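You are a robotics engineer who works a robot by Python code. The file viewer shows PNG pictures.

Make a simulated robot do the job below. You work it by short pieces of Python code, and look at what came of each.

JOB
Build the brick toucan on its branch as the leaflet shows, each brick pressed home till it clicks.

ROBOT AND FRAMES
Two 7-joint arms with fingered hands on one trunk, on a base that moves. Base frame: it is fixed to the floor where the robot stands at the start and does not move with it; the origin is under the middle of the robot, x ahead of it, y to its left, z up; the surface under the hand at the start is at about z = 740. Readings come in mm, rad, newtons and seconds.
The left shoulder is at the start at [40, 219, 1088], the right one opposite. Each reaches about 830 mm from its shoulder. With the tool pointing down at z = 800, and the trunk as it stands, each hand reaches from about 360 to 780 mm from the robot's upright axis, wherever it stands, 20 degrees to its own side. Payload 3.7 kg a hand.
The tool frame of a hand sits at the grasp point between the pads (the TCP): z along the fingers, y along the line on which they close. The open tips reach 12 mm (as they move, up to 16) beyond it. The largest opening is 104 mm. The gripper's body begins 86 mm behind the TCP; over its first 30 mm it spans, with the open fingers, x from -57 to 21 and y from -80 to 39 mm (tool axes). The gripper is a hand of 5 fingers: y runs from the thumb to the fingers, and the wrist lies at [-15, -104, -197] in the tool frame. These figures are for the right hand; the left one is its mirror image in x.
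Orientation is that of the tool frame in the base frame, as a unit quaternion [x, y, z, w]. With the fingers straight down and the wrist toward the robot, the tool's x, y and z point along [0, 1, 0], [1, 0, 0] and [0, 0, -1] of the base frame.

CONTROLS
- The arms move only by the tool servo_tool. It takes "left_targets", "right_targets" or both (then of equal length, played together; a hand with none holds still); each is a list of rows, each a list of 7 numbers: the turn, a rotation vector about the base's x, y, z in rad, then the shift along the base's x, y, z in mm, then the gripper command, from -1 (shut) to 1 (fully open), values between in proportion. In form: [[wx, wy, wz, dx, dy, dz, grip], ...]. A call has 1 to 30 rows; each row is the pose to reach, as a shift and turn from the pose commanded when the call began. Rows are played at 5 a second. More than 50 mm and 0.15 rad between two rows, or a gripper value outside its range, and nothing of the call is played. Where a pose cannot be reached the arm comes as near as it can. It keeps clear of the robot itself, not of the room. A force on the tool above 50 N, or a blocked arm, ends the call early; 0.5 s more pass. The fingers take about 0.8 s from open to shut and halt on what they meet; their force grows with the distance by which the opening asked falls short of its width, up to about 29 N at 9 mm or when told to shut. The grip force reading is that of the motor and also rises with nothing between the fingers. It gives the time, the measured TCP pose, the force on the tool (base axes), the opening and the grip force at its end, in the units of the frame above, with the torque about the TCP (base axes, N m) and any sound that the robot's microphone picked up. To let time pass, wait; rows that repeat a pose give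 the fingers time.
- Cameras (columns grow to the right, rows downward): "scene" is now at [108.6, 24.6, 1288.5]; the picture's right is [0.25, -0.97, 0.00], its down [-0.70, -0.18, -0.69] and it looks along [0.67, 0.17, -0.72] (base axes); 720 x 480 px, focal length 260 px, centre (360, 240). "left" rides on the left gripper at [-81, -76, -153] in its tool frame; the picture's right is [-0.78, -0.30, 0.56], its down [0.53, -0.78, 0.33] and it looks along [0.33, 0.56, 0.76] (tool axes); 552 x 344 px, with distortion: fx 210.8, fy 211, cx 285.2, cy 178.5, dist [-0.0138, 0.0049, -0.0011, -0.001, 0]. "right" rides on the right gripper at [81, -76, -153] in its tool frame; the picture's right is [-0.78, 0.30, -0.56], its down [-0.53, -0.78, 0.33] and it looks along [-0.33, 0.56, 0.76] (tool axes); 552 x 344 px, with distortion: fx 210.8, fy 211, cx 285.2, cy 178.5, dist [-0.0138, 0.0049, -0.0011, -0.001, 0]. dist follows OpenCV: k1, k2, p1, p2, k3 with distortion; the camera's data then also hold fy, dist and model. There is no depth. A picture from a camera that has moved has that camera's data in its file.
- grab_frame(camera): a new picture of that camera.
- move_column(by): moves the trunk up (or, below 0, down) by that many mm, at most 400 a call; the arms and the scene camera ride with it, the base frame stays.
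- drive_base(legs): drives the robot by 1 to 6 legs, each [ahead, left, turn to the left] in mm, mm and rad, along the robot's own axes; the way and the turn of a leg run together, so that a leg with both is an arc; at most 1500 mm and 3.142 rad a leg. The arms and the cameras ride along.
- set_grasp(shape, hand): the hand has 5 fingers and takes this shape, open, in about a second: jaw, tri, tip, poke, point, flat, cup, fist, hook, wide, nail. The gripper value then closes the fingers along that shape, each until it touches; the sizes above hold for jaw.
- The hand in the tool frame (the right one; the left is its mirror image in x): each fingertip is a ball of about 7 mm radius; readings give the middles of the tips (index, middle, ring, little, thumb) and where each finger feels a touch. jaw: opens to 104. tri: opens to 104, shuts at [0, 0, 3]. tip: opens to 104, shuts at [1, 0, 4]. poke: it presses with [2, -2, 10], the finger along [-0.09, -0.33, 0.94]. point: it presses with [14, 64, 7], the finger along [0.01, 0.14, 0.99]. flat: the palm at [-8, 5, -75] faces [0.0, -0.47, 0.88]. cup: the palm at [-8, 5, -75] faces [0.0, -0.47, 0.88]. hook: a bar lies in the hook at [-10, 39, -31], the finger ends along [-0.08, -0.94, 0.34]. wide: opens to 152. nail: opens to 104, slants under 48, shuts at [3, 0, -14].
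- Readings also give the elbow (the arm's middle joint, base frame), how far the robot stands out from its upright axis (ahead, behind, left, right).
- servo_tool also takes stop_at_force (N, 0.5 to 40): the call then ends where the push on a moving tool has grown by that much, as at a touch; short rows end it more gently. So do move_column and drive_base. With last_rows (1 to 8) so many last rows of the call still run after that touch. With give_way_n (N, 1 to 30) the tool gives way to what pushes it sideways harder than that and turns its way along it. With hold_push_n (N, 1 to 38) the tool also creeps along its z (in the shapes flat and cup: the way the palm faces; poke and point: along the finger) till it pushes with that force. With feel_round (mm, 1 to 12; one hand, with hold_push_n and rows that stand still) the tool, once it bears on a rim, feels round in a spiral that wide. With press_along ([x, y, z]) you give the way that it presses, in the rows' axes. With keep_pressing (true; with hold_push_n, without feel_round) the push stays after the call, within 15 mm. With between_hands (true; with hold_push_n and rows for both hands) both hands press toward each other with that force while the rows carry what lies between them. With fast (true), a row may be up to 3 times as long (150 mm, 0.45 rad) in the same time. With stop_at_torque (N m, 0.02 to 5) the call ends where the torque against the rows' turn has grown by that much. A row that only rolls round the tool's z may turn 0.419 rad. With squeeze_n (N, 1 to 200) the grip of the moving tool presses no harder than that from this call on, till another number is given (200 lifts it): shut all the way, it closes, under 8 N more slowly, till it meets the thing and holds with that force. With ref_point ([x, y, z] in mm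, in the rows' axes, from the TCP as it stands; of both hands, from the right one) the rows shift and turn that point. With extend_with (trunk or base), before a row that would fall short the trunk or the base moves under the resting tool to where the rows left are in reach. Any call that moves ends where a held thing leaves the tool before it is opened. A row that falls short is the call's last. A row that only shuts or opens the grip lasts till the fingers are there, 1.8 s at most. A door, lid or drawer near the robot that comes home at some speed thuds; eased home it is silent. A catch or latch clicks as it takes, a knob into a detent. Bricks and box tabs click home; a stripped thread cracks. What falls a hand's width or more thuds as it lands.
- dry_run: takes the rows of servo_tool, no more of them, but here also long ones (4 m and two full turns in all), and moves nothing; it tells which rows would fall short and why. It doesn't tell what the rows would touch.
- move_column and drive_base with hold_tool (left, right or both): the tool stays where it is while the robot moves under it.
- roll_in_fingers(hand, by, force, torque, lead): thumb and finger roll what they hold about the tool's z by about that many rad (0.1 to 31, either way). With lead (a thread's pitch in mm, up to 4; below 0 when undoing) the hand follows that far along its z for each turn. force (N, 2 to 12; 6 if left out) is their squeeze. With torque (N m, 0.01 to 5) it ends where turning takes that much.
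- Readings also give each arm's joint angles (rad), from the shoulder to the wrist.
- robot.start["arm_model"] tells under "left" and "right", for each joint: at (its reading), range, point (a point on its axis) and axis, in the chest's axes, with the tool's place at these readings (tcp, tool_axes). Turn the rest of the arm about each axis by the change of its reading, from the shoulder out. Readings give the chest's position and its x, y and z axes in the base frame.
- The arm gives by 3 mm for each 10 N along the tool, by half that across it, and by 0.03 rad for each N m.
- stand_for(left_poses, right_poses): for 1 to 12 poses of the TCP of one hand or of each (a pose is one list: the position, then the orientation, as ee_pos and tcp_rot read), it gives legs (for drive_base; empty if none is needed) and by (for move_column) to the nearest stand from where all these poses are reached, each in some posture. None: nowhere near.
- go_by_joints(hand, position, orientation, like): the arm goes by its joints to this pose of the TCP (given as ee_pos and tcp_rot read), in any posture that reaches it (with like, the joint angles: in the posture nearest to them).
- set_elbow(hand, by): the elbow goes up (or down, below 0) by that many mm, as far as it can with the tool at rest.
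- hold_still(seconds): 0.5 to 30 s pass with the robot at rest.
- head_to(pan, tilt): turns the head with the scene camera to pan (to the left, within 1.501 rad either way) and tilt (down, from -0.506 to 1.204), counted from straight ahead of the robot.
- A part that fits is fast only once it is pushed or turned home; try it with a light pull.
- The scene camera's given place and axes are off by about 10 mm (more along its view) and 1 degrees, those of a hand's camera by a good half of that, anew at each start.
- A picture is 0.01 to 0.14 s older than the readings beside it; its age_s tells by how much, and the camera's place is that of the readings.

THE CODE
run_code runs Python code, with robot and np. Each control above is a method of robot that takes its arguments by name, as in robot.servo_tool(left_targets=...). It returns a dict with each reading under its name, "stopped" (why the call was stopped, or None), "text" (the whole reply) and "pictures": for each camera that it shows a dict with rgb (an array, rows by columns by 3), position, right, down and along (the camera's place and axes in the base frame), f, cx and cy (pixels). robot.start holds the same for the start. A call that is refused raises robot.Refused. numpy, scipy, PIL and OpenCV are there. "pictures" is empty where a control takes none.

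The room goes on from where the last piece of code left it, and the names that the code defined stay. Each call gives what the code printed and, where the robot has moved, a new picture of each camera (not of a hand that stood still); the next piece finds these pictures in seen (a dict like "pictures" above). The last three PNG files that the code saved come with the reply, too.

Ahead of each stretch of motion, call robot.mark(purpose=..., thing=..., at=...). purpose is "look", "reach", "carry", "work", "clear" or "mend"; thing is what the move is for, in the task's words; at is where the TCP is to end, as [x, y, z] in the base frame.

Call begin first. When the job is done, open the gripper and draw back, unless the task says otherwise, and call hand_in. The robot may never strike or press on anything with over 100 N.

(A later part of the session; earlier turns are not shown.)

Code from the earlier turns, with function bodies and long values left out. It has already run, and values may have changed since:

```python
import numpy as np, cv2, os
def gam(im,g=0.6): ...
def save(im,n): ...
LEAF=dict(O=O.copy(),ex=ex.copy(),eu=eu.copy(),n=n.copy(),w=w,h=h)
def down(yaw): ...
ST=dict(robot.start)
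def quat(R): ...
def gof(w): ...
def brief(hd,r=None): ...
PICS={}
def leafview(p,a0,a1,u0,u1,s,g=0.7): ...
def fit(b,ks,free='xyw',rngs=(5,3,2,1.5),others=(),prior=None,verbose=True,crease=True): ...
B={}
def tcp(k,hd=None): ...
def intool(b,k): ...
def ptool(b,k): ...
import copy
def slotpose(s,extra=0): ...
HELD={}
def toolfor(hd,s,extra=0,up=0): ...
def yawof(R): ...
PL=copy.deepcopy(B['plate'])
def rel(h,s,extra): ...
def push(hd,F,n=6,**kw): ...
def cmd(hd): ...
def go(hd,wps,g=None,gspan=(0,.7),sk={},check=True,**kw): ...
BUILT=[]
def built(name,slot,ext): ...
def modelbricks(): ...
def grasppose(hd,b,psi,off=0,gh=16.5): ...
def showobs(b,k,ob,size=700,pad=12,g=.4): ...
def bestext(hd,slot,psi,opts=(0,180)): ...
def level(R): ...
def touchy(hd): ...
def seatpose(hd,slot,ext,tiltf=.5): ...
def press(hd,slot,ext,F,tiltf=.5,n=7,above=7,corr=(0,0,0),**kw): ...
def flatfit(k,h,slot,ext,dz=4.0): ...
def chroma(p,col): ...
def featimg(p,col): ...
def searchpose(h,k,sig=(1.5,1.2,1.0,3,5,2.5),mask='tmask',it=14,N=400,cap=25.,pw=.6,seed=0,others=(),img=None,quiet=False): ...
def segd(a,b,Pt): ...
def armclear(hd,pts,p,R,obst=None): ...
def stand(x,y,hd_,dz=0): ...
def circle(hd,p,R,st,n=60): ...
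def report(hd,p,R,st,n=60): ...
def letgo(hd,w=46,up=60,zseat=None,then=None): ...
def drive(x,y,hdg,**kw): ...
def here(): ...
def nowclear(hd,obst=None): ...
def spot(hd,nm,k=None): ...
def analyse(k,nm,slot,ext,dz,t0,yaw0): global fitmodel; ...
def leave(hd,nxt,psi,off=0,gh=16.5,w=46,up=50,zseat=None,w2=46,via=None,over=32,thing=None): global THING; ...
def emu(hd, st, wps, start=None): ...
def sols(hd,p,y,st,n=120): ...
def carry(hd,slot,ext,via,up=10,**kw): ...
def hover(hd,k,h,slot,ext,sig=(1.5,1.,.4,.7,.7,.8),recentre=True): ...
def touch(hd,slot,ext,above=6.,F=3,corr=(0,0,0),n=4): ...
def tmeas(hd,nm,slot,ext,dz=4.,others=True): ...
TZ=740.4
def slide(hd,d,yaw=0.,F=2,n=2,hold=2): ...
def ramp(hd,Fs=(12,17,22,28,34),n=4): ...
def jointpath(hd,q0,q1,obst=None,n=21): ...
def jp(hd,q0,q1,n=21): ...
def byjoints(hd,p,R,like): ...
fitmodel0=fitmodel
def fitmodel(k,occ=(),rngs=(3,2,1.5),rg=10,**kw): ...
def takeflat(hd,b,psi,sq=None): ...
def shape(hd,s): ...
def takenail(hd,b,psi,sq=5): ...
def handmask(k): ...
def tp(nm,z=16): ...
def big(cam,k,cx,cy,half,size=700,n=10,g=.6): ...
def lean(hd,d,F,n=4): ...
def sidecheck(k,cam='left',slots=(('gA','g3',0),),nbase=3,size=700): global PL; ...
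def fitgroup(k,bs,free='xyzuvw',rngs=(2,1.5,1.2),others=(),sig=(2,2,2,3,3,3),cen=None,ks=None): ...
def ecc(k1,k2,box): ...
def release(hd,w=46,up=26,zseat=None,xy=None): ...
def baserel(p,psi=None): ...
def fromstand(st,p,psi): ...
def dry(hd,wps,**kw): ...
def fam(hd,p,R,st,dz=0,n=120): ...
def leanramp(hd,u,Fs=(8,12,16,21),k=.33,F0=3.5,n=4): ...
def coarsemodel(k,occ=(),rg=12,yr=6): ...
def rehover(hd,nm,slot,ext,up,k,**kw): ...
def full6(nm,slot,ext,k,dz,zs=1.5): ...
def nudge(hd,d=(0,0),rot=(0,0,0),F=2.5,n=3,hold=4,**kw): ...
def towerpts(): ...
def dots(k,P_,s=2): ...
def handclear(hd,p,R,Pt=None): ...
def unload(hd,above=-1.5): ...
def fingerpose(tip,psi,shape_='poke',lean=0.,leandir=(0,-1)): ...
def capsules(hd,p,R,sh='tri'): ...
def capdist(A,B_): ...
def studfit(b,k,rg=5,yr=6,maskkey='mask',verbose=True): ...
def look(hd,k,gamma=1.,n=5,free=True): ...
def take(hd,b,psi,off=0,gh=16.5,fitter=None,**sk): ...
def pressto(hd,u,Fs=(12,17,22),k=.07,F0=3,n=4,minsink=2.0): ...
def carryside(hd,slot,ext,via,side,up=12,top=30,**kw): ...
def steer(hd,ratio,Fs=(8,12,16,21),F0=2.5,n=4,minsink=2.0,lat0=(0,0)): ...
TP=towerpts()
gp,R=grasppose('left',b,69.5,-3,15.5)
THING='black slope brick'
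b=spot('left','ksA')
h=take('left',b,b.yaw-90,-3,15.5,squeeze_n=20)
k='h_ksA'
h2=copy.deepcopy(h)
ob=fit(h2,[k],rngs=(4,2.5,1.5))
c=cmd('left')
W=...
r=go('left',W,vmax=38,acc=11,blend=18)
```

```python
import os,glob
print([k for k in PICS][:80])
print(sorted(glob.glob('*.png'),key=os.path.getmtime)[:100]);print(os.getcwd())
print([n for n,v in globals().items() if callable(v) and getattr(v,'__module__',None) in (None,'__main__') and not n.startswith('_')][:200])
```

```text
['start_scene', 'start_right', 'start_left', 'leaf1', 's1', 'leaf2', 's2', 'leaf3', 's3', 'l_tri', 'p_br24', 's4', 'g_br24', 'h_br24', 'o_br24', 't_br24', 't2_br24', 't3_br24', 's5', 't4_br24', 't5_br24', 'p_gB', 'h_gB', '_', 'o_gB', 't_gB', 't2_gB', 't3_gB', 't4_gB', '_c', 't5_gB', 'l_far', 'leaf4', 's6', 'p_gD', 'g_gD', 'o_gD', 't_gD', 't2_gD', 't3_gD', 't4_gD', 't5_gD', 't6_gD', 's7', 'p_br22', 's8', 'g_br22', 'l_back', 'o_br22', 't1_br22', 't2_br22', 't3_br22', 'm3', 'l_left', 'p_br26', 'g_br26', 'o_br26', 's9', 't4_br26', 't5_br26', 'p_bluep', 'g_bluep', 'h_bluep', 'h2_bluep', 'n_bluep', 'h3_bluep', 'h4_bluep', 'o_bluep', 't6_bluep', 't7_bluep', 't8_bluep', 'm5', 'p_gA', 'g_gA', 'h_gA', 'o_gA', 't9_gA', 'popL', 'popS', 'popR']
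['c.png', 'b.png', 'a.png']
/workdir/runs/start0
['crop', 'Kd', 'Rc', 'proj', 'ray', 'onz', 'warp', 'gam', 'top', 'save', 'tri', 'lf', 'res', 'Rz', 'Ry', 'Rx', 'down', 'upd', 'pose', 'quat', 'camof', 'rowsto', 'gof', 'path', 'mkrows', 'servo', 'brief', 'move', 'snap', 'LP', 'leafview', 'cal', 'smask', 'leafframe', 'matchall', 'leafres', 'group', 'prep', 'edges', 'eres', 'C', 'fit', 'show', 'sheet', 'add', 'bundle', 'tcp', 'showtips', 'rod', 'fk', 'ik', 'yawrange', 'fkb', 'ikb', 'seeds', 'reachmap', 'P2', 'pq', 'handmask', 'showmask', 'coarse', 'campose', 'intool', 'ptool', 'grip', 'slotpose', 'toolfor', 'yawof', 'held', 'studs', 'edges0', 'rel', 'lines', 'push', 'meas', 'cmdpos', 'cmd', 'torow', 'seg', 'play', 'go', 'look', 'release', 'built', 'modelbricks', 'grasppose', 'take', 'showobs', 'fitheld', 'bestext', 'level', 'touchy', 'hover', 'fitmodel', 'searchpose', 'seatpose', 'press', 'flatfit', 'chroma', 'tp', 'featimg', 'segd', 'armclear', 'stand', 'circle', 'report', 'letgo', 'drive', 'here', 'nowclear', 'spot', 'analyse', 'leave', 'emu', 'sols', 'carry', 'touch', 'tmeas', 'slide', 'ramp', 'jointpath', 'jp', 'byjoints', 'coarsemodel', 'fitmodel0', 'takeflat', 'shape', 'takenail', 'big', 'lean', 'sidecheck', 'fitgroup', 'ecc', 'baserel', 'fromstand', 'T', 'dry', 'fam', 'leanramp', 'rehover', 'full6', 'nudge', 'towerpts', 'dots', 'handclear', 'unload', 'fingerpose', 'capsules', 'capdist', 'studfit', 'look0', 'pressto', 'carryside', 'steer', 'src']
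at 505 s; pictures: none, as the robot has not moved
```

```python
print({k:(np.round(v,2) if hasattr(v,'shape') else v) for k,v in LEAF.items()})
im=leafview(PICS['leaf2'],-10,440,-10,320,3.0);save(im,'a.png')
im=leafview(PICS['leaf4'],-10,440,-10,320,3.0);save(im,'b.png')
```

```text
{'O': array([391.48, 105.14, 752.  ]), 'ex': array([ 0.01, -1.  ,  0.  ]), 'eu': array([0.5 , 0.  , 0.86]), 'n': array([-0.86, -0.01,  0.5 ]), 'w': np.float64(410.09), 'h': np.float64(266.71)}
at 505 s; pictures: a.png, b.png
```

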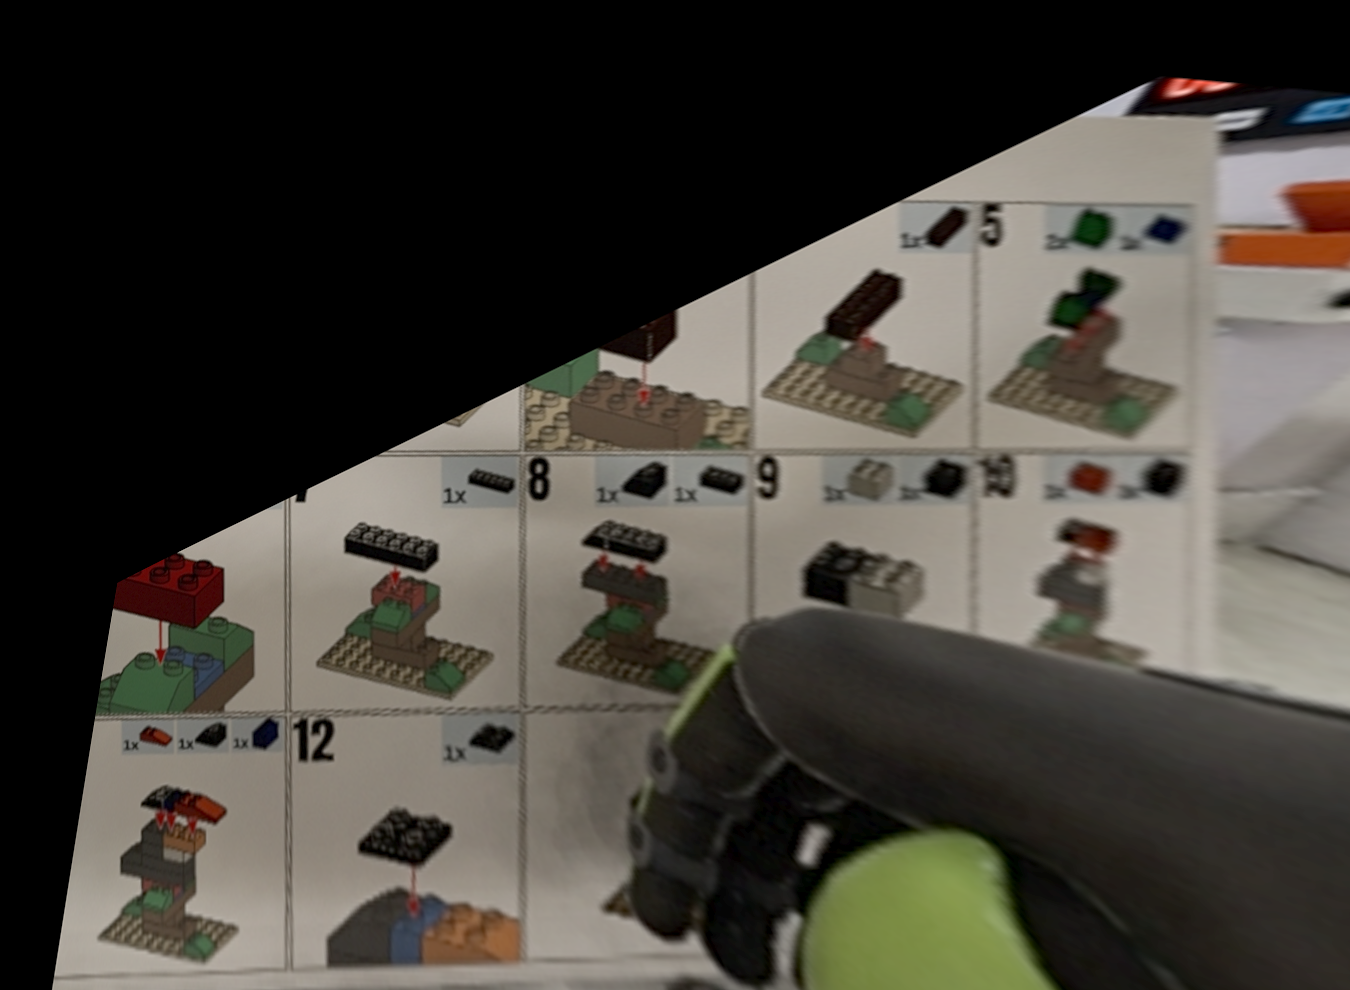

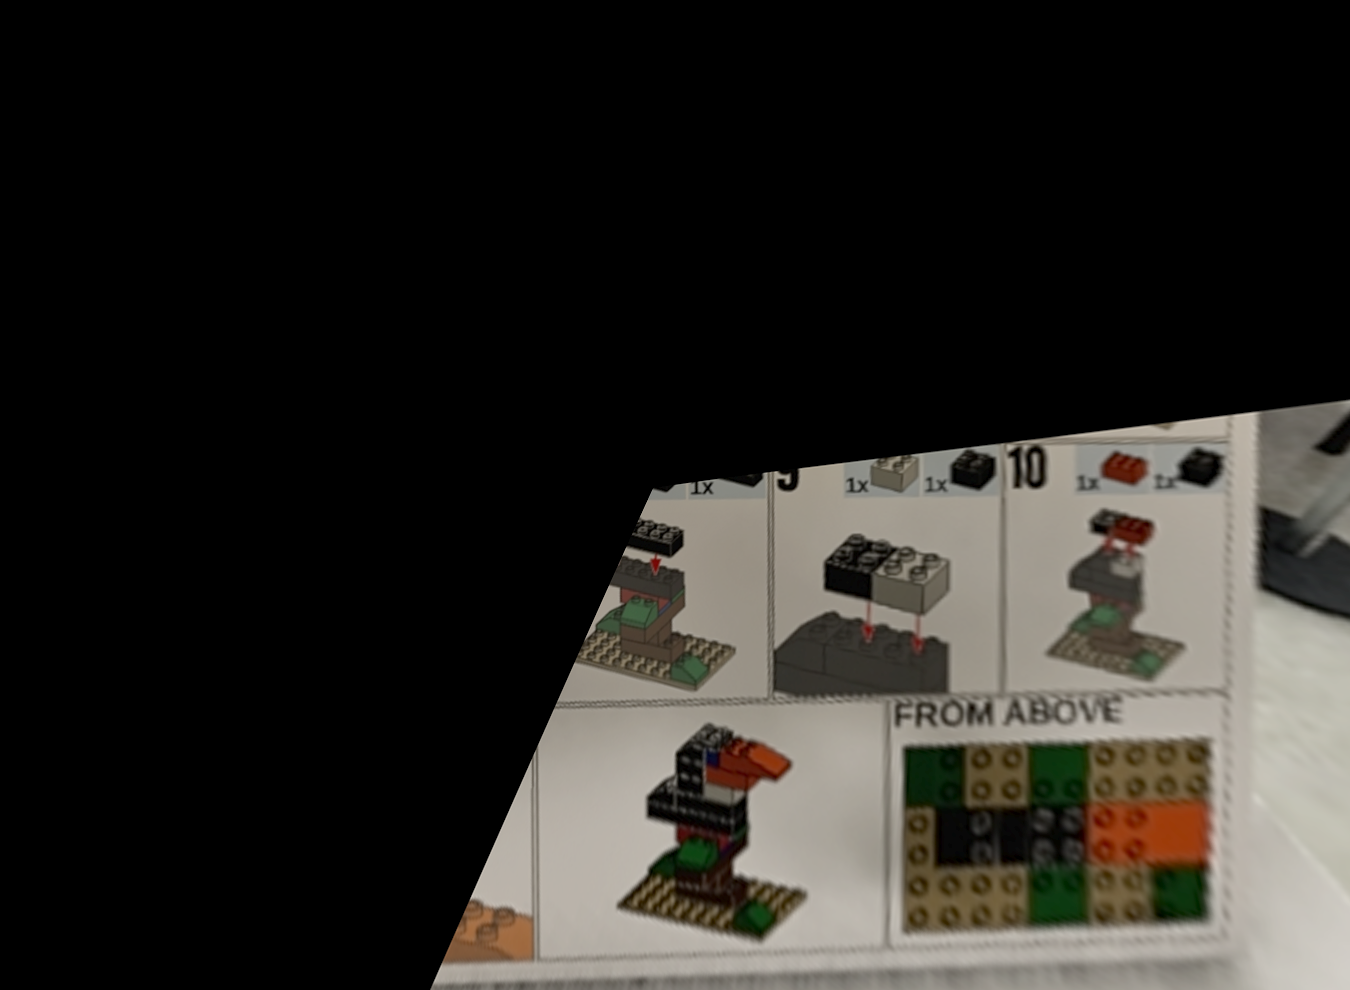

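```python
THING='blue 1x2 brick'
EXTR=bestext('right','blue12',-4);print(EXTR,toolfor('right','blue12',EXTR)[0],yawof(toolfor('right','blue12',EXTR)[1]))
via=[(np.array([410,50,1055.]),down(-55)),(np.array([445,260,1015.]),down(-28))]
r=carry('right','blue12',EXTR,via,up=12,top=34)
if r is not None:
    k='o_blue12';look('right',k,n=8);h=hover('right',k,B['blue12'],'blue12',EXTR,sig=(1.2,1.,.4,.7,3,.8),recentre=False)
```

```text
180 [485.6456714  475.46687798 920.31163374] [ 0.16 -0.2  -3.68]
right t 510.1 p [487.6 475.6 931.9] rpy [-0.2 -0.3 -4.1] F [-0.2, -0.2, -0.3] T [0.03, 0.04, 0.04] w 24.1 gf 14.2 stopped None
    left_touch: [[-9.2, 14.7, 4.0], [8.0, 13.9, 3.8], -, -, [-0.4, -16.6, 2.6]]
    right_touch: [[0.1, 16.1, 3.7], -, -, -, [-1.1, -16.1, 2.9]]
read-cmd [ 1.3  0.6 -0. ] [-0.25 -0.24 -0.45]
search [-1.   1.4 -0.1  0.5 -2.5 -1. ] score [192.3] from [148.3] blue12 in tool [-1.7 -2.  13.3] rot [ 2.7 -0.7 90.5]
blue12 [484.  474.  918.6] rpy [  2.8  -0.6 176.5] n 96 med 0.14 bias -0.35 sd [0.25 0.11 0.55]
blue12 in tool [-1.2 -2.2 13.3] rot [ 2.7 -0.7 90.3]
coarse [-3.0, -2.0, 1.5] model [480.2 482.  736.4] [-0.14, 0.59, -92.49] n 1496 med 0.09 sd [0.1  0.1  0.36 0.05 0.05 0.06 0.05]
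  off slot: world [ 3.9  1.4 15.9] rot [-3.3  0.6 -0.9]
at 510 s; pictures: scene, right, a.png
```

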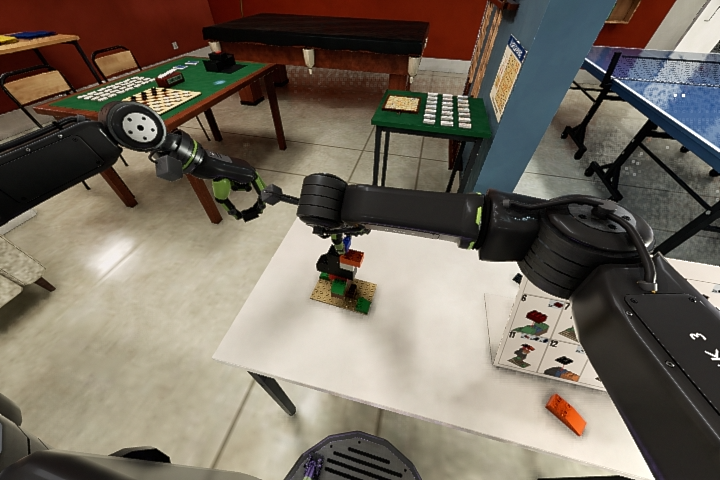

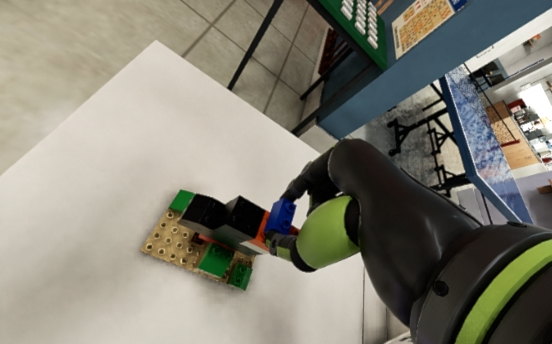

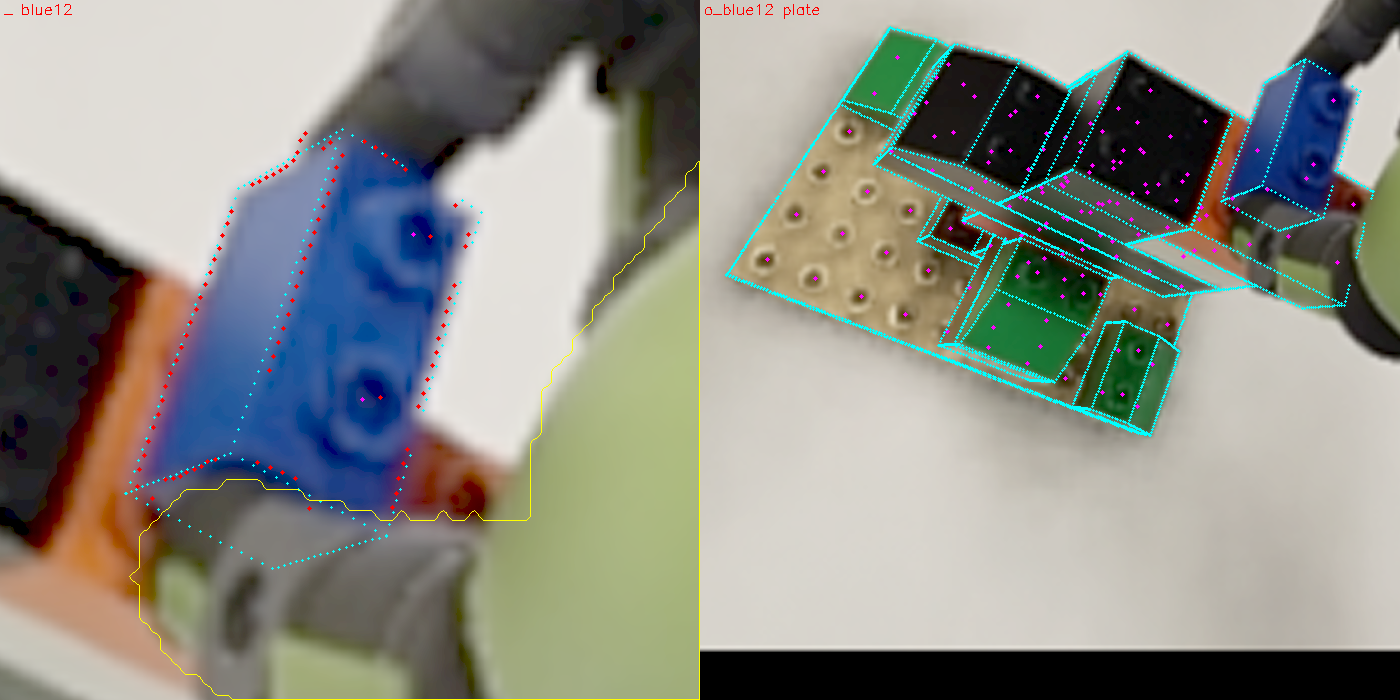

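```python
def cr(k,cx=280,cy=218,half=32,size=560): 
    s=size/(2*half);o=gam(cv2.warpAffine(PICS[k]['rgb'],np.array([[s,0,-(cx-half)*s],[0,s,-(cy-half)*s]],float),(size,size),flags=cv2.INTER_CUBIC),.6).copy()
    for v in range(0,size,70): o[v,::6]=(255,255,0);o[::6,v]=(255,255,0)
    return o
save(np.hstack([cr('h_blue12'),cr('l_blue12'),cr('o_blue12')]),'a.png')
for zp in (2,.5,.05):
    fitmodel0('o_blue12',[h],zp=zp);print(slotpose('blue12',EXTR)[1].round(1));rel(h,'blue12',EXTR)
print([k for k in PICS if k.startswith('o')])
```

```text
model [480.2 482.  736.4] [-0.15, 0.59, -92.49] n 1496 med 0.09 sd [0.1  0.1  0.36 0.05 0.05 0.06 0.05]
[480.2 472.3 902.7]
  off slot: world [ 3.9  1.4 15.9] rot [-3.3  0.6 -0.9]
model [480.2 482.  736.4] [-0.14, 0.59, -92.49] n 1496 med 0.09 sd [0.1  0.1  0.36 0.05 0.05 0.06 0.05]
[480.2 472.3 902.7]
  off slot: world [ 3.9  1.4 15.8] rot [-3.3  0.6 -0.9]
model [480.2 482.  736.4] [-0.14, 0.59, -92.49] n 1496 med 0.09 sd [0.1  0.1  0.36 0.05 0.05 0.06 0.05]
[480.2 472.3 902.7]
  off slot: world [ 3.9  1.4 15.8] rot [-3.3  0.6 -0.9]
['o_br24', 'o_gB', 'o_gD', 'o_br22', 'o_br26', 'o_bluep', 'o_gA', 'o_gC', 'o_gC2', 'o_red', 'o_red2', 'o_k26', 'o_k24', 'o_ks1', 'o_k22a', 'o_white', 'o_or23', 'o_k22b', 'o_blue12']
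at 510 s; pictures: a.png
```

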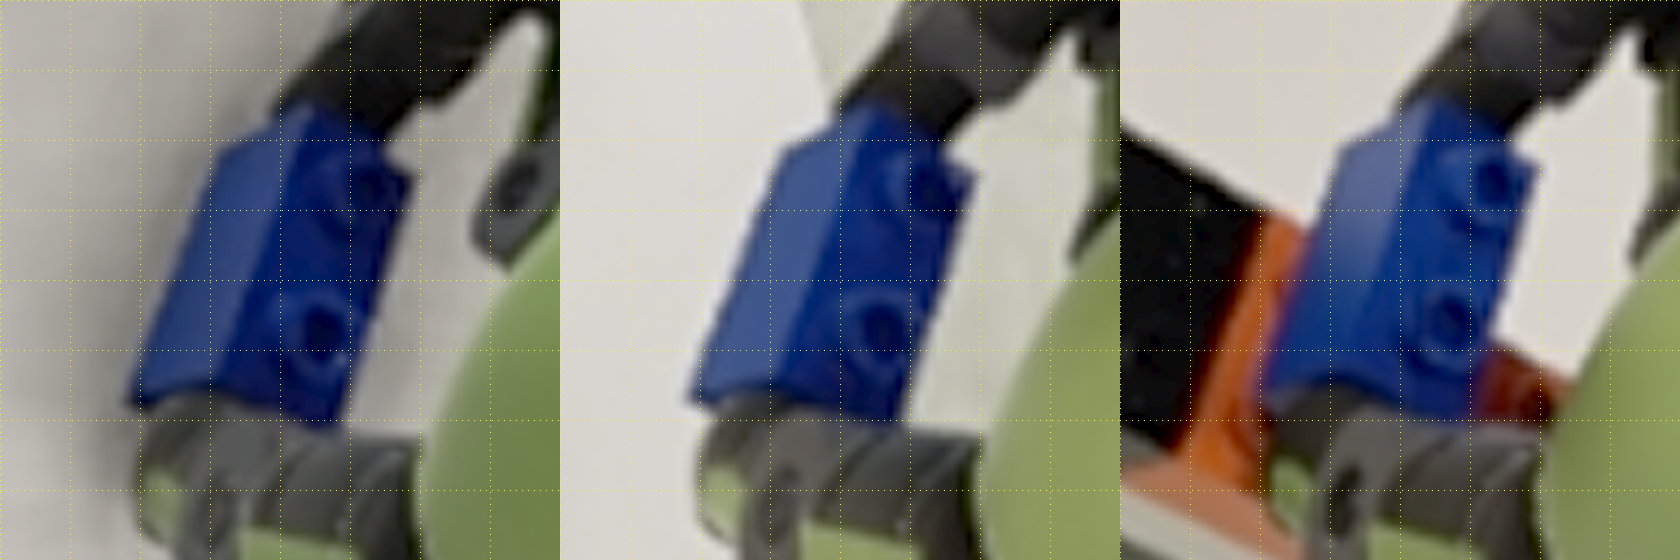

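```python
keep=(PL.R.copy(),PL.t.copy());allb=list(BUILT);print(list(PICS)[-22:])
for kk,nb in [('o_k22b',1),([k for k in PICS if k.startswith('t') and 'k22R' in k][-1],1),('o_or23',2)]:
    BUILT[:]=allb[:-nb]
    try:
        PL.set(483,483.5,TZ,-94);fitmodel(kk,[],rg=8);print(kk,tcp(kk)[0].round(1),yawof(tcp(kk)[1]),slotpose('blue12',0)[1].round(1))
    finally: BUILT[:]=allb
PL.R,PL.t=keep
```

```text
['p_or23', 'g_or23', 'o_white', 't28_white', 't29_white', 'p_k22R', 'g_k22R', 'o_or23', 't30_or23', 'o_k22b', 't31_k22R', 's_after10', 'p_blue12_a', 'p_blue12_b', 'p_blue12_c', 'g_blue12', 'h_blue12', 'l_blue12', 'p_ksA', 'g_ksA', 'h_ksA', 'o_blue12']
coarse [0.0, 1.0, 0.0] model [483.2 484.4 738.3] [0.03, 0.51, -93.99] n 1262 med 0.1 sd [0.11 0.14 0.44 0.08 0.07 0.07 0.06]
o_k22b [486.8 507.5 917. ] [ 0.    0.   -3.86] [482.5 474.9 904.6]
coarse [-1.0, 1.0, 0.0] model [482.  484.8 739. ] [-0.06, 0.65, -94.17] n 1276 med 0.09 sd [0.1  0.13 0.39 0.08 0.07 0.07 0.06]
t31_k22R [487.6 501.  909.2] [-0.09  0.24 -6.08] [481.5 474.9 905.3]
coarse [0.0, -1.0, 0.0] model [482.5 483.2 740.7] [0.2, 0.32, -94.02] n 1183 med 0.12 sd [0.14 0.11 0.36 0.05 0.07 0.07 0.07]
o_or23 [482.2 455.2 916.3] [ 4.000e-02 -1.200e-01 -9.299e+01] [481.3 474.3 907. ]
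at 510 s; pictures: none, as the robot has not moved
```

```python
fitmodel0('o_blue12',[h],quiet=True)
cam=PICS['o_blue12']['position'];tw=slotpose('blue12',EXTR)[1];u=(cam-tw)/(cam-tw)[2];PL.t=PL.t+u*2.2;print(slotpose('blue12',EXTR)[1])
Rt,tt=HELD['right'];Rl=np.array([[0,-1,0],[-1,0,0],[0,0,-1.]]);HELD['right']=(Rl,np.array([-0.7,-2.2,13.4]))
r=touch('right','blue12',EXTR,above=8.5,F=2.5)
d,ya=tmeas('right','blue12','blue12',EXTR);print(d,ya,ST['right_touch'])
```

```text
[479.42280361 473.34137818 904.93967276]
seat [481.7 473.9 918.3] [ 0.    0.   -2.48]
right t 511.1 p [481.8 474.7 926.9] rpy [ 0.2  0.  -2.9] F [-0.1, -0.7, -0.3] T [-0.03, 0.02, 0.01] w 24.1 gf 14.1 stopped None
    left_touch: [[-9.6, 14.6, 4.0], [7.1, 14.5, 3.4], -, -, [0.0, -17.1, 3.4]]
    right_touch: [[-0.4, 15.9, 3.5], -, -, -, [-0.2, -16.5, 2.9]]
right t 512.2 p [481.8 474.5 923.3] rpy [ 0.2  0.  -2.9] F [-1.0, 0.0, 1.0] T [0.0, 0.03, -0.01] w 24.1 gf 13.9 stopped None
    left_touch: [[-8.9, 15.0, 4.1], [8.1, 14.4, 3.5], -, -, [-1.2, -17.1, 3.2]]
    right_touch: [[0.2, 15.1, 4.0], -, -, -, [0.3, -16.4, 2.6]]
above seat 5.0
coarse [1.0, -1.0, 0.0] model [480.8 482.  736.5] [-0.14, 0.43, -92.88] n 1342 med 0.11 sd [0.11 0.13 0.38 0.06 0.06 0.07 0.05]
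t32_blue12 off [ 0.54 -0.46] [ 0.77 -0.13] yaw 1.4 -0.0 tcp over seat 20.5 blue12 in tool [-2.  -0.1 16.5] rot [-0.3 -0.1 90. ]
[ 0.65403349 -0.2953089 ] 0.6619908363442386 [[0.2, 15.1, 4.0], None, None, None, [0.3, -16.4, 2.6]]
at 512 s; pictures: scene, right, a.png
```

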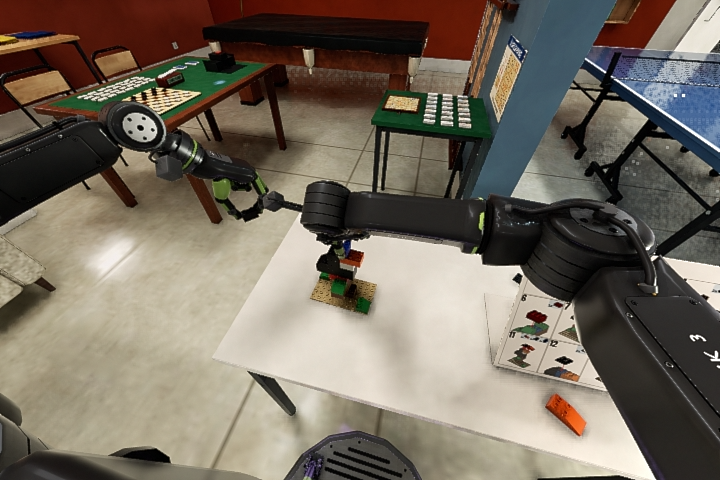

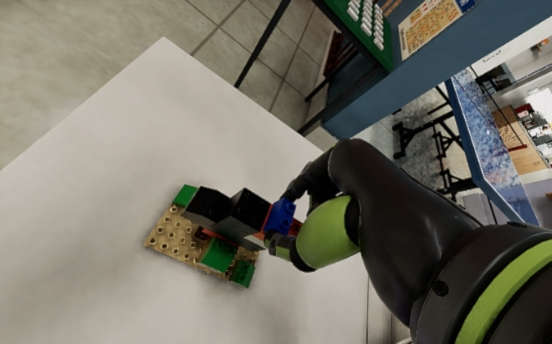

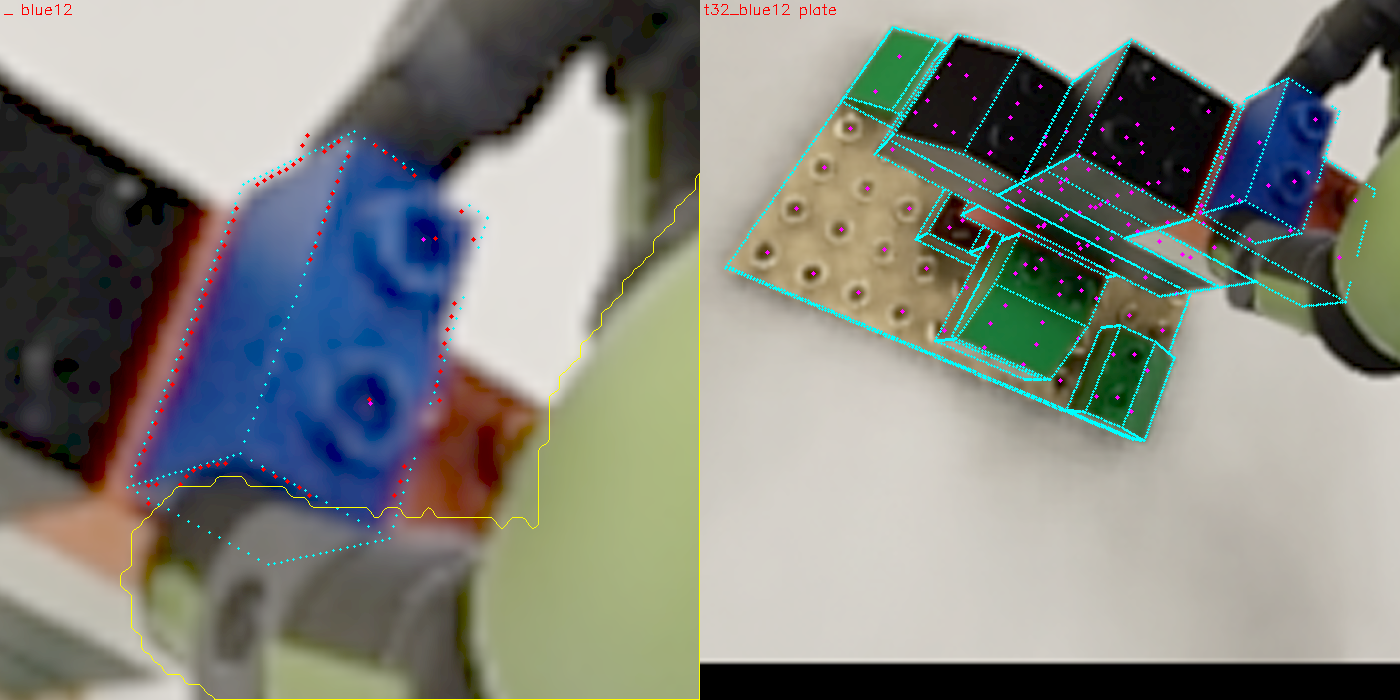

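```python
r=push('right',3.5,5)
d,ya=tmeas('right','blue12','blue12',EXTR);print(d,ya,ST['right_touch'])
```

```text
right t 513.5 p [481.6 473.7 923. ] rpy [ 0.2 -0.1 -2.9] F [-0.3, -0.1, 3.1] T [0.0, 0.01, 0.02] w 24.3 gf 14.4 stopped None
    left_touch: [[-8.8, 15.2, 3.4], [8.1, 14.1, 3.8], -, -, [-0.8, -17.1, 3.2]]
    right_touch: [[-0.5, 15.8, 4.1], -, -, -, [-0.8, -15.9, 3.4]]
coarse [0.0, -1.0, 0.0] model [480.9 481.3 737. ] [-0.11, 0.44, -92.91] n 1317 med 0.11 sd [0.11 0.13 0.38 0.06 0.06 0.07 0.05]
t33_blue12 off [ 0.12 -0.36] [0.25 0.02] yaw 1.7 0.2 tcp over seat 19.7 blue12 in tool [-1.8 -0.5 15.7] rot [-0.2 -0.2 90.2]
[ 0.18764234 -0.1700637 ] 0.9865945933686717 [[-0.5, 15.8, 4.1], None, None, None, [-0.8, -15.9, 3.4]]
at 514 s; pictures: scene, a.png
```

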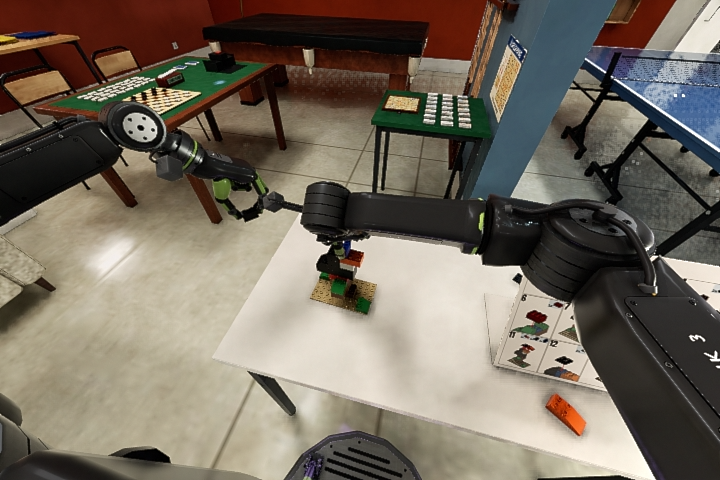

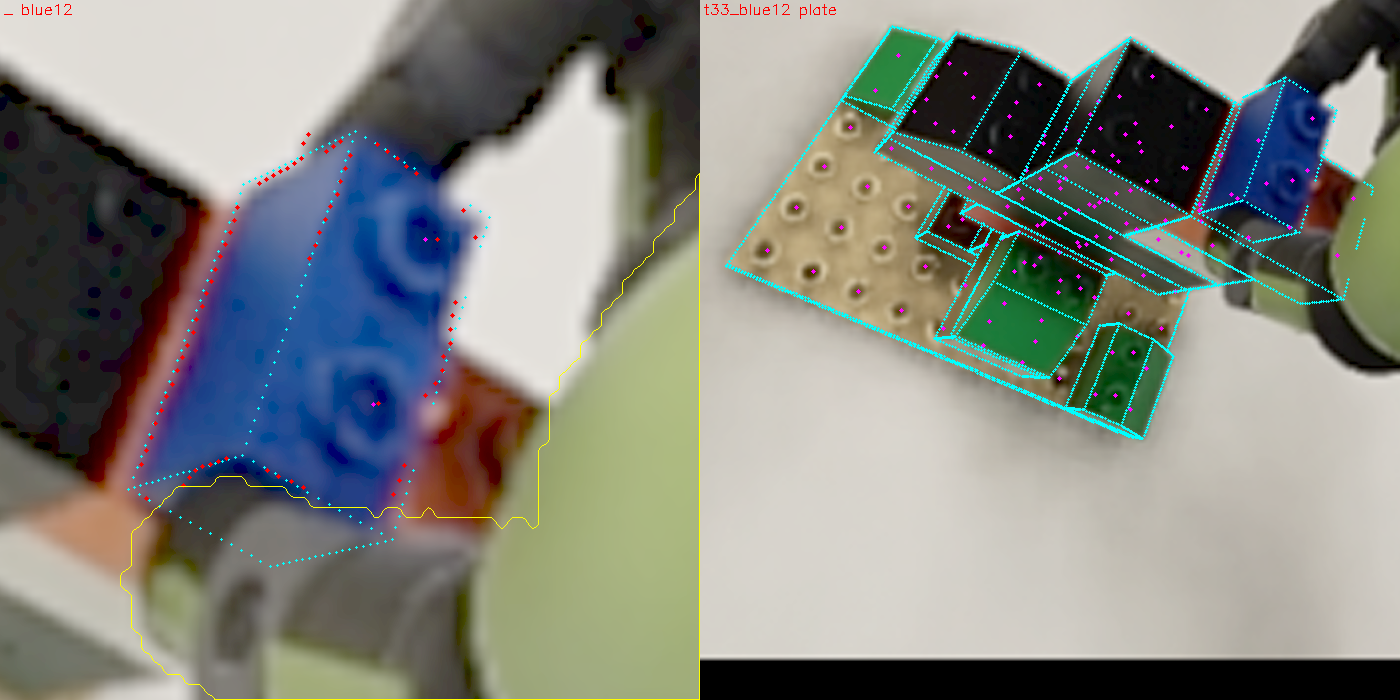

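```python
r=steer('right',(0,0.0),Fs=(6.5,9.5,13),F0=3.3);brief('right');print(ST['right_touch'])
```

```text
F 6.5 shift [-0.1 -0.4] got [-0.1  0.   4.5] mean [-0.25  0.3   4.81] ratio [ 0.04 -0.03] sunk 2.1 T [0.01, 0.02, -0.02]  
F 9.5 shift [-0.2 -0.3] got [-0.9 -0.8  8.7] mean [-0.73  0.98  7.32] ratio [ 0.1  -0.02] sunk 4.7 T [-0.01, 0.0, 0.01] click 
right t 515.8 p [482.8 474.1 918.3] rpy [ 0.5 -0.3 -2.8] F [-0.9, -0.8, 8.7] T [-0.01, 0.0, 0.01] w 24.7 gf 14.3 stopped None
[[-0.2, 16.3, 4.1], None, None, None, [-0.3, -16.7, 3.1]]
at 516 s; pictures: scene, right
```

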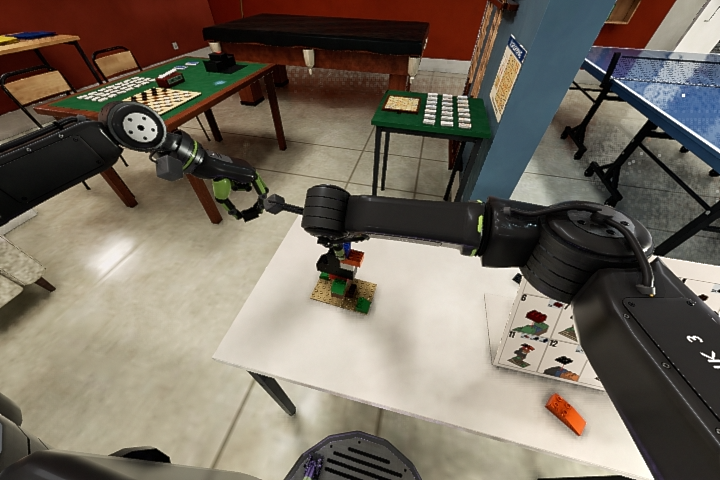

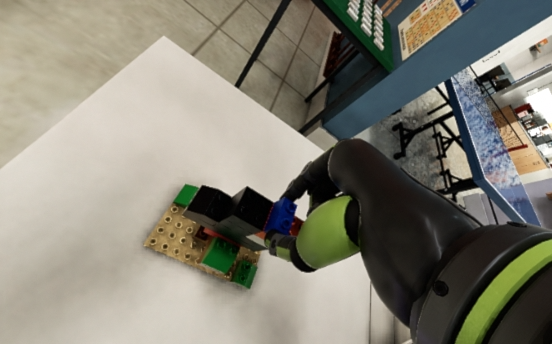

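```python
d,ya=tmeas('right','blue12','blue12',EXTR,dz=0.);built('blue12','blue12',EXTR)
b=B['beak'];print(b.t,b.yaw,b.V.round(1).tolist(),b.studs.tolist())
gp,R=grasppose('right',b,b.yaw+90,-17,16);print(gp,handclear('right',gp,R))
W=[(np.array([483,474,970.]),down(-3)),(np.array([420,250,985.]),down(-20)),(gp+[0,25,150],R),(gp+[0,0,70],R),(gp,R)]
print(dry('right',W)['text'].split('\n')[0]);print([handclear('right',p,R_) for p,R_ in W])
print(fam('right',gp,R,(-1.5,331,0),70))
```

```text
coarse [1.0, 0.0, 0.0] model [482.3 481.8 736. ] [-0.11, 0.58, -92.78] n 1342 med 0.11 sd [0.12 0.13 0.38 0.06 0.06 0.07 0.05]
t34_blue12 off [ 0.51 -0.65] [ 0.2  -0.08] yaw 1.3 0.8 tcp over seat 16.0 blue12 in tool [-2.2 -0.5 16. ] rot [-0.1 -0.4 90.8]
[321.66199161 -24.47927963 740.4       ] -124.79906735697868 [[-31.9, -15.9, 0.0], [31.9, -15.9, 0.0], [31.9, -15.9, 7.0], [0.0, -15.9, 19.2], [-31.9, -15.9, 19.2], [-31.9, 15.9, 0.0], [31.9, 15.9, 0.0], [31.9, 15.9, 7.0], [0.0, 15.9, 19.2], [-31.9, 15.9, 19.2]] [[-24.0, -8.0], [-24.0, 8.0], [-8.0, -8.0], [-8.0, 8.0]]
[333.17044373 -11.77512559 756.4       ] 18
right hand would fall short: row 3, 4, 5 (row 3: joint 4 at its end (1 is at the shoulder); short by 89.0 mm and 0.07 rad; another posture of the arm reaches the last pose; with extend_with the robot looks for a place from which the rows are in reach)
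[298, 129, 95, 54, 18]
none
at 516 s; pictures: scene, a.png
```

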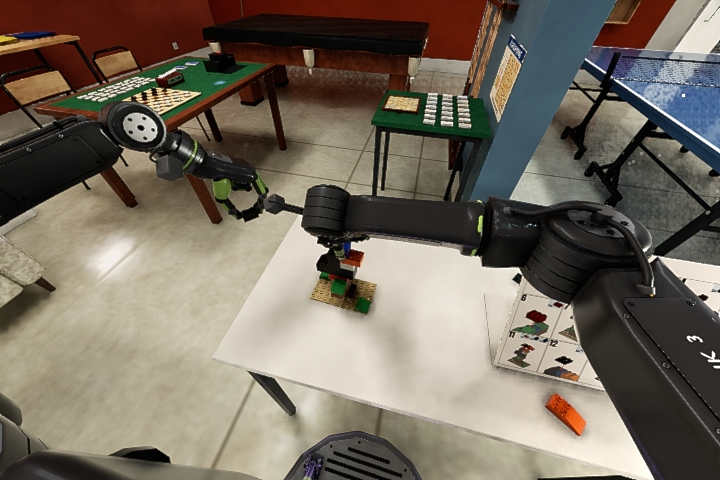

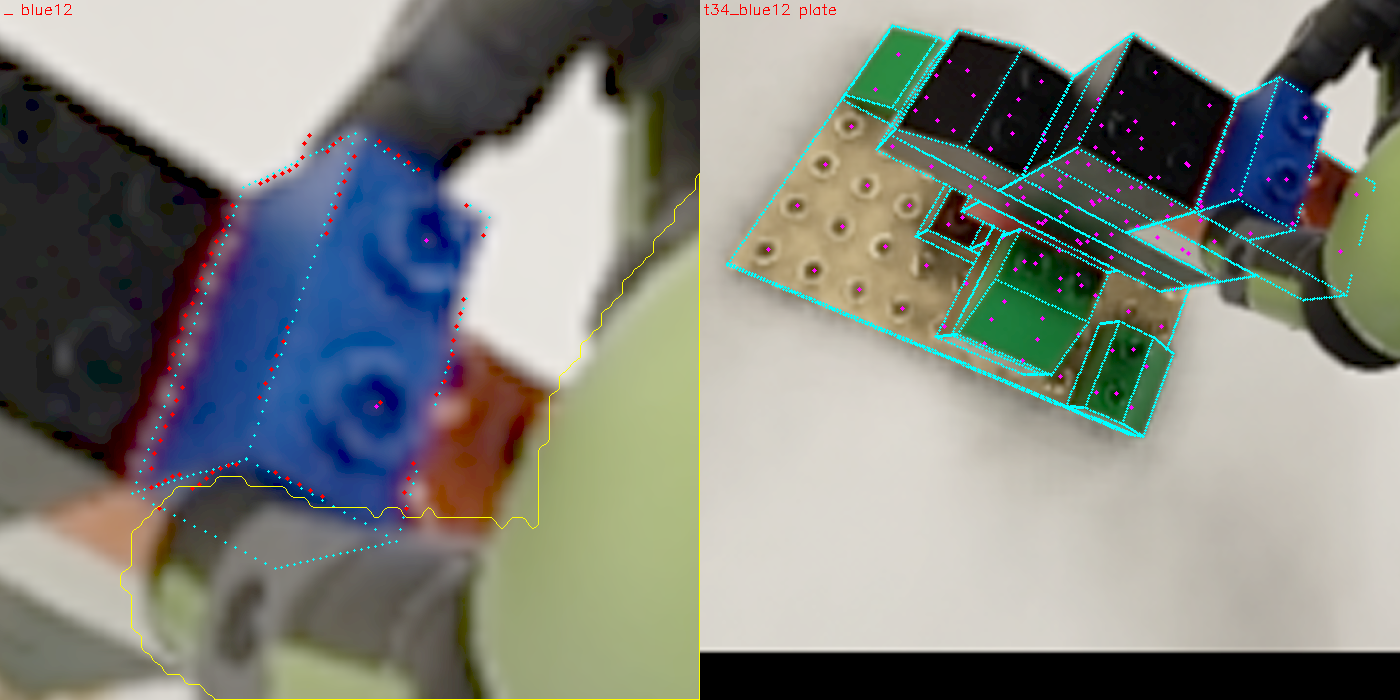

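```python
psi=b.yaw+90
def short(d):
    t=d['text'].split('\n')[0];return 'ok' if 'every row' in t else t[t.find(':')+2:][:150]
for W in [[((483,474,970),-3),((440,250,930),-20),((360,60,820),-35),(gp+[0,0,35],psi),(gp,psi)],
          [((483,474,970),-3),((440,330,950),-10),((400,200,830),-30),((345,60,795),-35),(gp+[0,0,32],psi),(gp,psi)]]:
    for st in [(-1.5,331,0),(-60,331,0),(-100,331,0),(-60,300,-15),(0,260,-25),(0,250,-35),(-20,230,-30),(40,200,-45),(105,150,-55)]:
        print(st,emu('right',st,W[2:])[:130],'|',fam('right',gp,R,st,70)[:100])
    break
print(short(dry('right',[(np.array(p,float),down(y)) for p,y in W])))
print(robot.stand_for(right_poses=[[*gp,*quat(R)],[*(gp+[0,0,80]),*quat(R)]])['text'][:300])
```

```text
(-1.5, 331, 0) row 3 (row 3: joint 3, 5 at its end (1 is at the shoulder); short by 13.0 mm and 0.017 rad; another posture of the arm reaches the | none
(-60, 331, 0) ok | 1054:187(q3 -1.3 q6 1.31) 1054:187(q3 -1.3 q6 1.31) 1075:187(q3 -1.5 q6 1.28) 1148:187(q3 -2.4 q6 1.
(-100, 331, 0) ok | 1053:187(q3 -1.4 q6 1.28) 1134:187(q3 -2.2 q6 1.13) 1162:187(q3 -2.5 q6 1.06) 1167:187(q3 -2.5 q6 1.
(-60, 300, -15) ok | 998:187(q3 -1.3 q6 1.42) 998:187(q3 -1.3 q6 1.42) 1068:187(q3 -1.8 q6 1.30) 1161:187(q3 -2.4 q6 1.10
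(0, 260, -25) ok | 1011:187(q3 -1.7 q6 1.49) 1011:187(q3 -1.7 q6 1.49) 1034:187(q3 -1.8 q6 1.45) 1179:187(q3 -2.5 q6 1.
(0, 250, -35) ok | 991:187(q3 -1.6 q6 1.47) 991:187(q3 -1.6 q6 1.47) 991:187(q3 -1.6 q6 1.47) 1138:187(q3 -2.3 q6 1.18)
(-20, 230, -30) ok | 990:187(q3 -1.6 q6 1.52) 990:187(q3 -1.6 q6 1.52) 1132:187(q3 -2.3 q6 1.23) 1136:187(q3 -2.3 q6 1.22
(40, 200, -45) ok | 992:187(q3 -1.8 q6 1.53) 992:187(q3 -1.8 q6 1.53) 997:187(q3 -1.8 q6 1.52) 1013:187(q3 -1.9 q6 1.50)
(105, 150, -55) row 1 (row 1: the arm would meet the robot's body; short by 20.0 mm and 0.035 rad; another posture of the arm reaches the last pos | 1002:187(q3 -2.0 q6 1.61) 1002:187(q3 -2.0 q6 1.61) 1002:187(q3 -2.0 q6 1.61) 1023:187(q3 -2.1 q6 1.
row 5 (row 5: joint 3, 5 at its end (1 is at the shoulder); short by 13.0 mm and 0.017 rad; another posture of the arm reaches the last pose; with ext
legs: []
by: 0.0
at 516 s; pictures: scene
```

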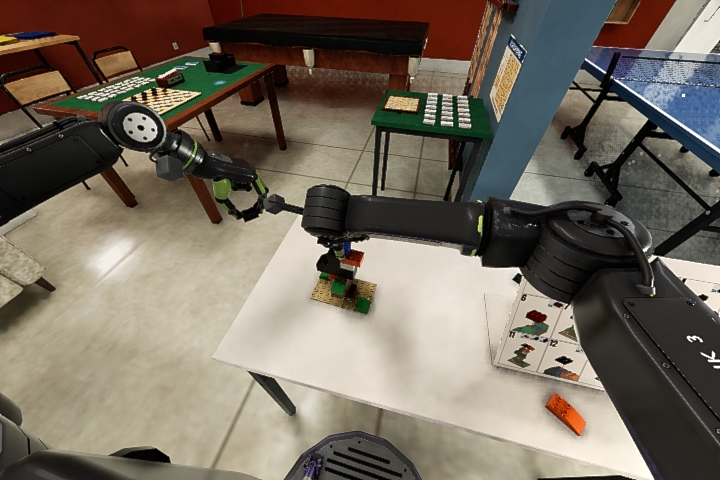

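```python
kp=B['kp'];print(kp.t,kp.yaw)
Wb=[((340,10,860),-35),(gp+[0,0,35],psi),(gp,psi)]
for st in [(40,200,-45),(60,200,-45),(60,220,-50),(80,220,-55),(100,230,-60),(100,260,-60),(105,200,-60),(100,240,-50),(80,180,-50),(100,260,-70),(105,150,-55)]:
    print(st,'beak',emu('right',st,Wb)[:90])
    for ps in(-124,-34):
        p=np.array([649.3,9.6,740.])
        print('     kp',ps,handclear('left',p,down(ps)),fam('left',p,down(ps),st,70,n=80))
```

```text
[649.28609234   9.59113647 740.4       ] 145.84405673872124
(40, 200, -45) beak ok
     kp -124 37 980:25(q3 -0.0 q6 -1.55) 993:45(q3 -0.4 q6 -1.44) 1043:59(q3 -1.4 q6 -1.17) 1071:56(q3 -1.9 q6 -1.08) 1093:-8(q3 2.5 q6 -1.30) q4 0.59
     kp -34 -25 873:-24(q3 0.2 q6 -1.21) 874:-27(q3 0.2 q6 -1.21) 957:1(q3 -0.7 q6 -1.05) 1013:2(q3 -1.2 q6 -0.94) 1162:-17(q3 -2.5 q6 -0.53) q4 1.46
(60, 200, -45) beak ok
     kp -124 37 952:25(q3 0.2 q6 -1.64) 959:48(q3 -0.1 q6 -1.55) 1017:-49(q3 1.4 q6 -1.67) 1067:76(q3 -1.7 q6 -1.02) 1097:72(q3 -2.2 q6 -0.94) q4 0.79
     kp -34 -25 867:-21(q3 0.1 q6 -1.23) 869:-31(q3 0.3 q6 -1.23) 883:-45(q3 0.5 q6 -1.20) 930:3(q3 -0.6 q6 -1.13) 1133:-5(q3 -2.3 q6 -0.68) q4 1.54
(60, 220, -50) beak ok
     kp -124 37 971:75(q3 -0.4 q6 -1.41) 999:82(q3 -0.8 q6 -1.26) 1057:84(q3 -1.6 q6 -1.02) 1084:-22(q3 2.1 q6 -1.45) 1119:9(q3 2.5 q6 -1.26) q4 0.86
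     kp -34 -25 864:-20(q3 0.2 q6 -1.24) 866:-13(q3 0.1 q6 -1.25) 928:4(q3 -0.5 q6 -1.15) 1015:6(q3 -1.2 q6 -0.99) 1164:-11(q3 -2.5 q6 -0.62) q4 1.56
(80, 220, -55) beak ok
     kp -124 37 913:16(q3 0.5 q6 -1.80) 940:86(q3 -0.2 q6 -1.47) 1007:99(q3 -0.8 q6 -1.14) 1031:100(q3 -1.1 q6 -1.04) 1108:98(q3 -2.1 q6 -0.78) q4 1.10
     kp -34 -25 887:3(q3 -0.1 q6 -1.25) 950:8(q3 -0.5 q6 -1.15) 1028:9(q3 -1.2 q6 -1.02) 1069:7(q3 -1.6 q6 -0.94) 1164:-4(q3 -2.5 q6 -0.72) q4 1.70
(100, 230, -60) beak ok
     kp -124 37 894:41(q3 0.5 q6 -1.79) 897:60(q3 0.3 q6 -1.72) 914:91(q3 0.1 q6 -1.55) 971:107(q3 -0.4 q6 -1.24) 1134:108(q3 -2.3 q6 -0.65) q4 1.26
     kp -34 -25 854:-32(q3 0.5 q6 -1.28) 870:3(q3 0.0 q6 -1.30) 1028:11(q3 -1.0 q6 -1.07) 1096:9(q3 -1.8 q6 -0.95) 1173:-43(q3 2.5 q6 -0.67) q4 1.80
(100, 260, -60) beak ok
     kp -124 37 907:71(q3 0.2 q6 -1.65) 935:-39(q3 1.0 q6 -1.88) 1073:112(q3 -1.6 q6 -0.82) 1100:111(q3 -1.9 q6 -0.73) 1149:34(q3 2.5 q6 -1.20) q4 1.18
     kp -34 -25 852:-14(q3 0.3 q6 -1.29) 888:7(q3 -0.2 q6 -1.29) 949:11(q3 -0.5 q6 -1.21) 1032:12(q3 -1.2 q6 -1.07) 1163:0(q3 -2.5 q6 -0.79) q4 1.72
(105, 200, -60) beak ok
     kp -124 37 884:38(q3 0.5 q6 -1.83) 913:93(q3 0.1 q6 -1.54) 1034:112(q3 -0.8 q6 -0.97) 1068:112(q3 -1.3 q6 -0.84) 1132:111(q3 -2.2 q6 -0.64) q4 1.36
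     kp -34 -25 844:-17(q3 0.4 q6 -1.32) 896:7(q3 -0.0 q6 -1.26) 984:11(q3 -0.5 q6 -1.14) 1086:10(q3 -1.6 q6 -0.97) 1162:-45(q3 2.5 q6 -0.78) q4 1.88
(100, 240, -50) beak ok
     kp -124 37 921:61(q3 0.1 q6 -1.63) 936:87(q3 -0.2 q6 -1.49) 976:101(q3 -0.7 q6 -1.26) 1065:105(q3 -1.6 q6 -0.89) 1137:24(q3 2.5 q6 -1.21) q4 1.04
     kp -34 -25 859:-14(q3 0.1 q6 -1.27) 864:-2(q3 -0.1 q6 -1.28) 887:5(q3 -0.3 q6 -1.27) 1021:10(q3 -1.3 q6 -1.06) 1166:-4(q3 -2.5 q6 -0.72) q4 1.64
(80, 180, -50) beak ok
     kp -124 37 913:36(q3 0.2 q6 -1.74) 927:-39(q3 0.8 q6 -1.91) 978:91(q3 -0.6 q6 -1.29) 1079:96(q3 -1.7 q6 -0.89) 1143:29(q3 2.5 q6 -1.25) q4 1.11
     kp -34 -25 853:-29(q3 0.3 q6 -1.28) 902:3(q3 -0.3 q6 -1.21) 967:7(q3 -0.7 q6 -1.10) 1049:7(q3 -1.4 q6 -0.95) 1164:-5(q3 -2.5 q6 -0.70) q4 1.73
(100, 260, -70) beak ok
     kp -124 37 887:45(q3 0.6 q6 -1.80) 919:99(q3 0.2 q6 -1.49) 1000:113(q3 -0.3 q6 -1.09) 1099:115(q3 -1.6 q6 -0.71) 1142:112(q3 -2.4 q6 -0.60) q4 1.33
     kp -34 -25 851:-2(q3 0.4 q6 -1.32) 890:8(q3 0.1 q6 -1.28) 976:12(q3 -0.3 q6 -1.17) 1147:-42(q3 2.4 q6 -0.75) 1175:-41(q3 2.5 q6 -0.70) q4 1.85
(105, 150, -55) beak ok
     kp -124 37 882:27(q3 0.5 q6 -1.87) 896:66(q3 0.2 q6 -1.70) 985:102(q3 -0.4 q6 -1.21) 1072:-31(q3 2.0 q6 -1.68) 1165:52(q3 2.5 q6 -1.24) q4 1.39
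     kp -34 -25 842:-22(q3 0.4 q6 -1.32) 854:-44(q3 0.6 q6 -1.31) 921:6(q3 -0.1 q6 -1.19) 986:9(q3 -0.5 q6 -1.09) 1164:-43(q3 2.5 q6 -0.86) q4 1.92
at 516 s; pictures: scene
```

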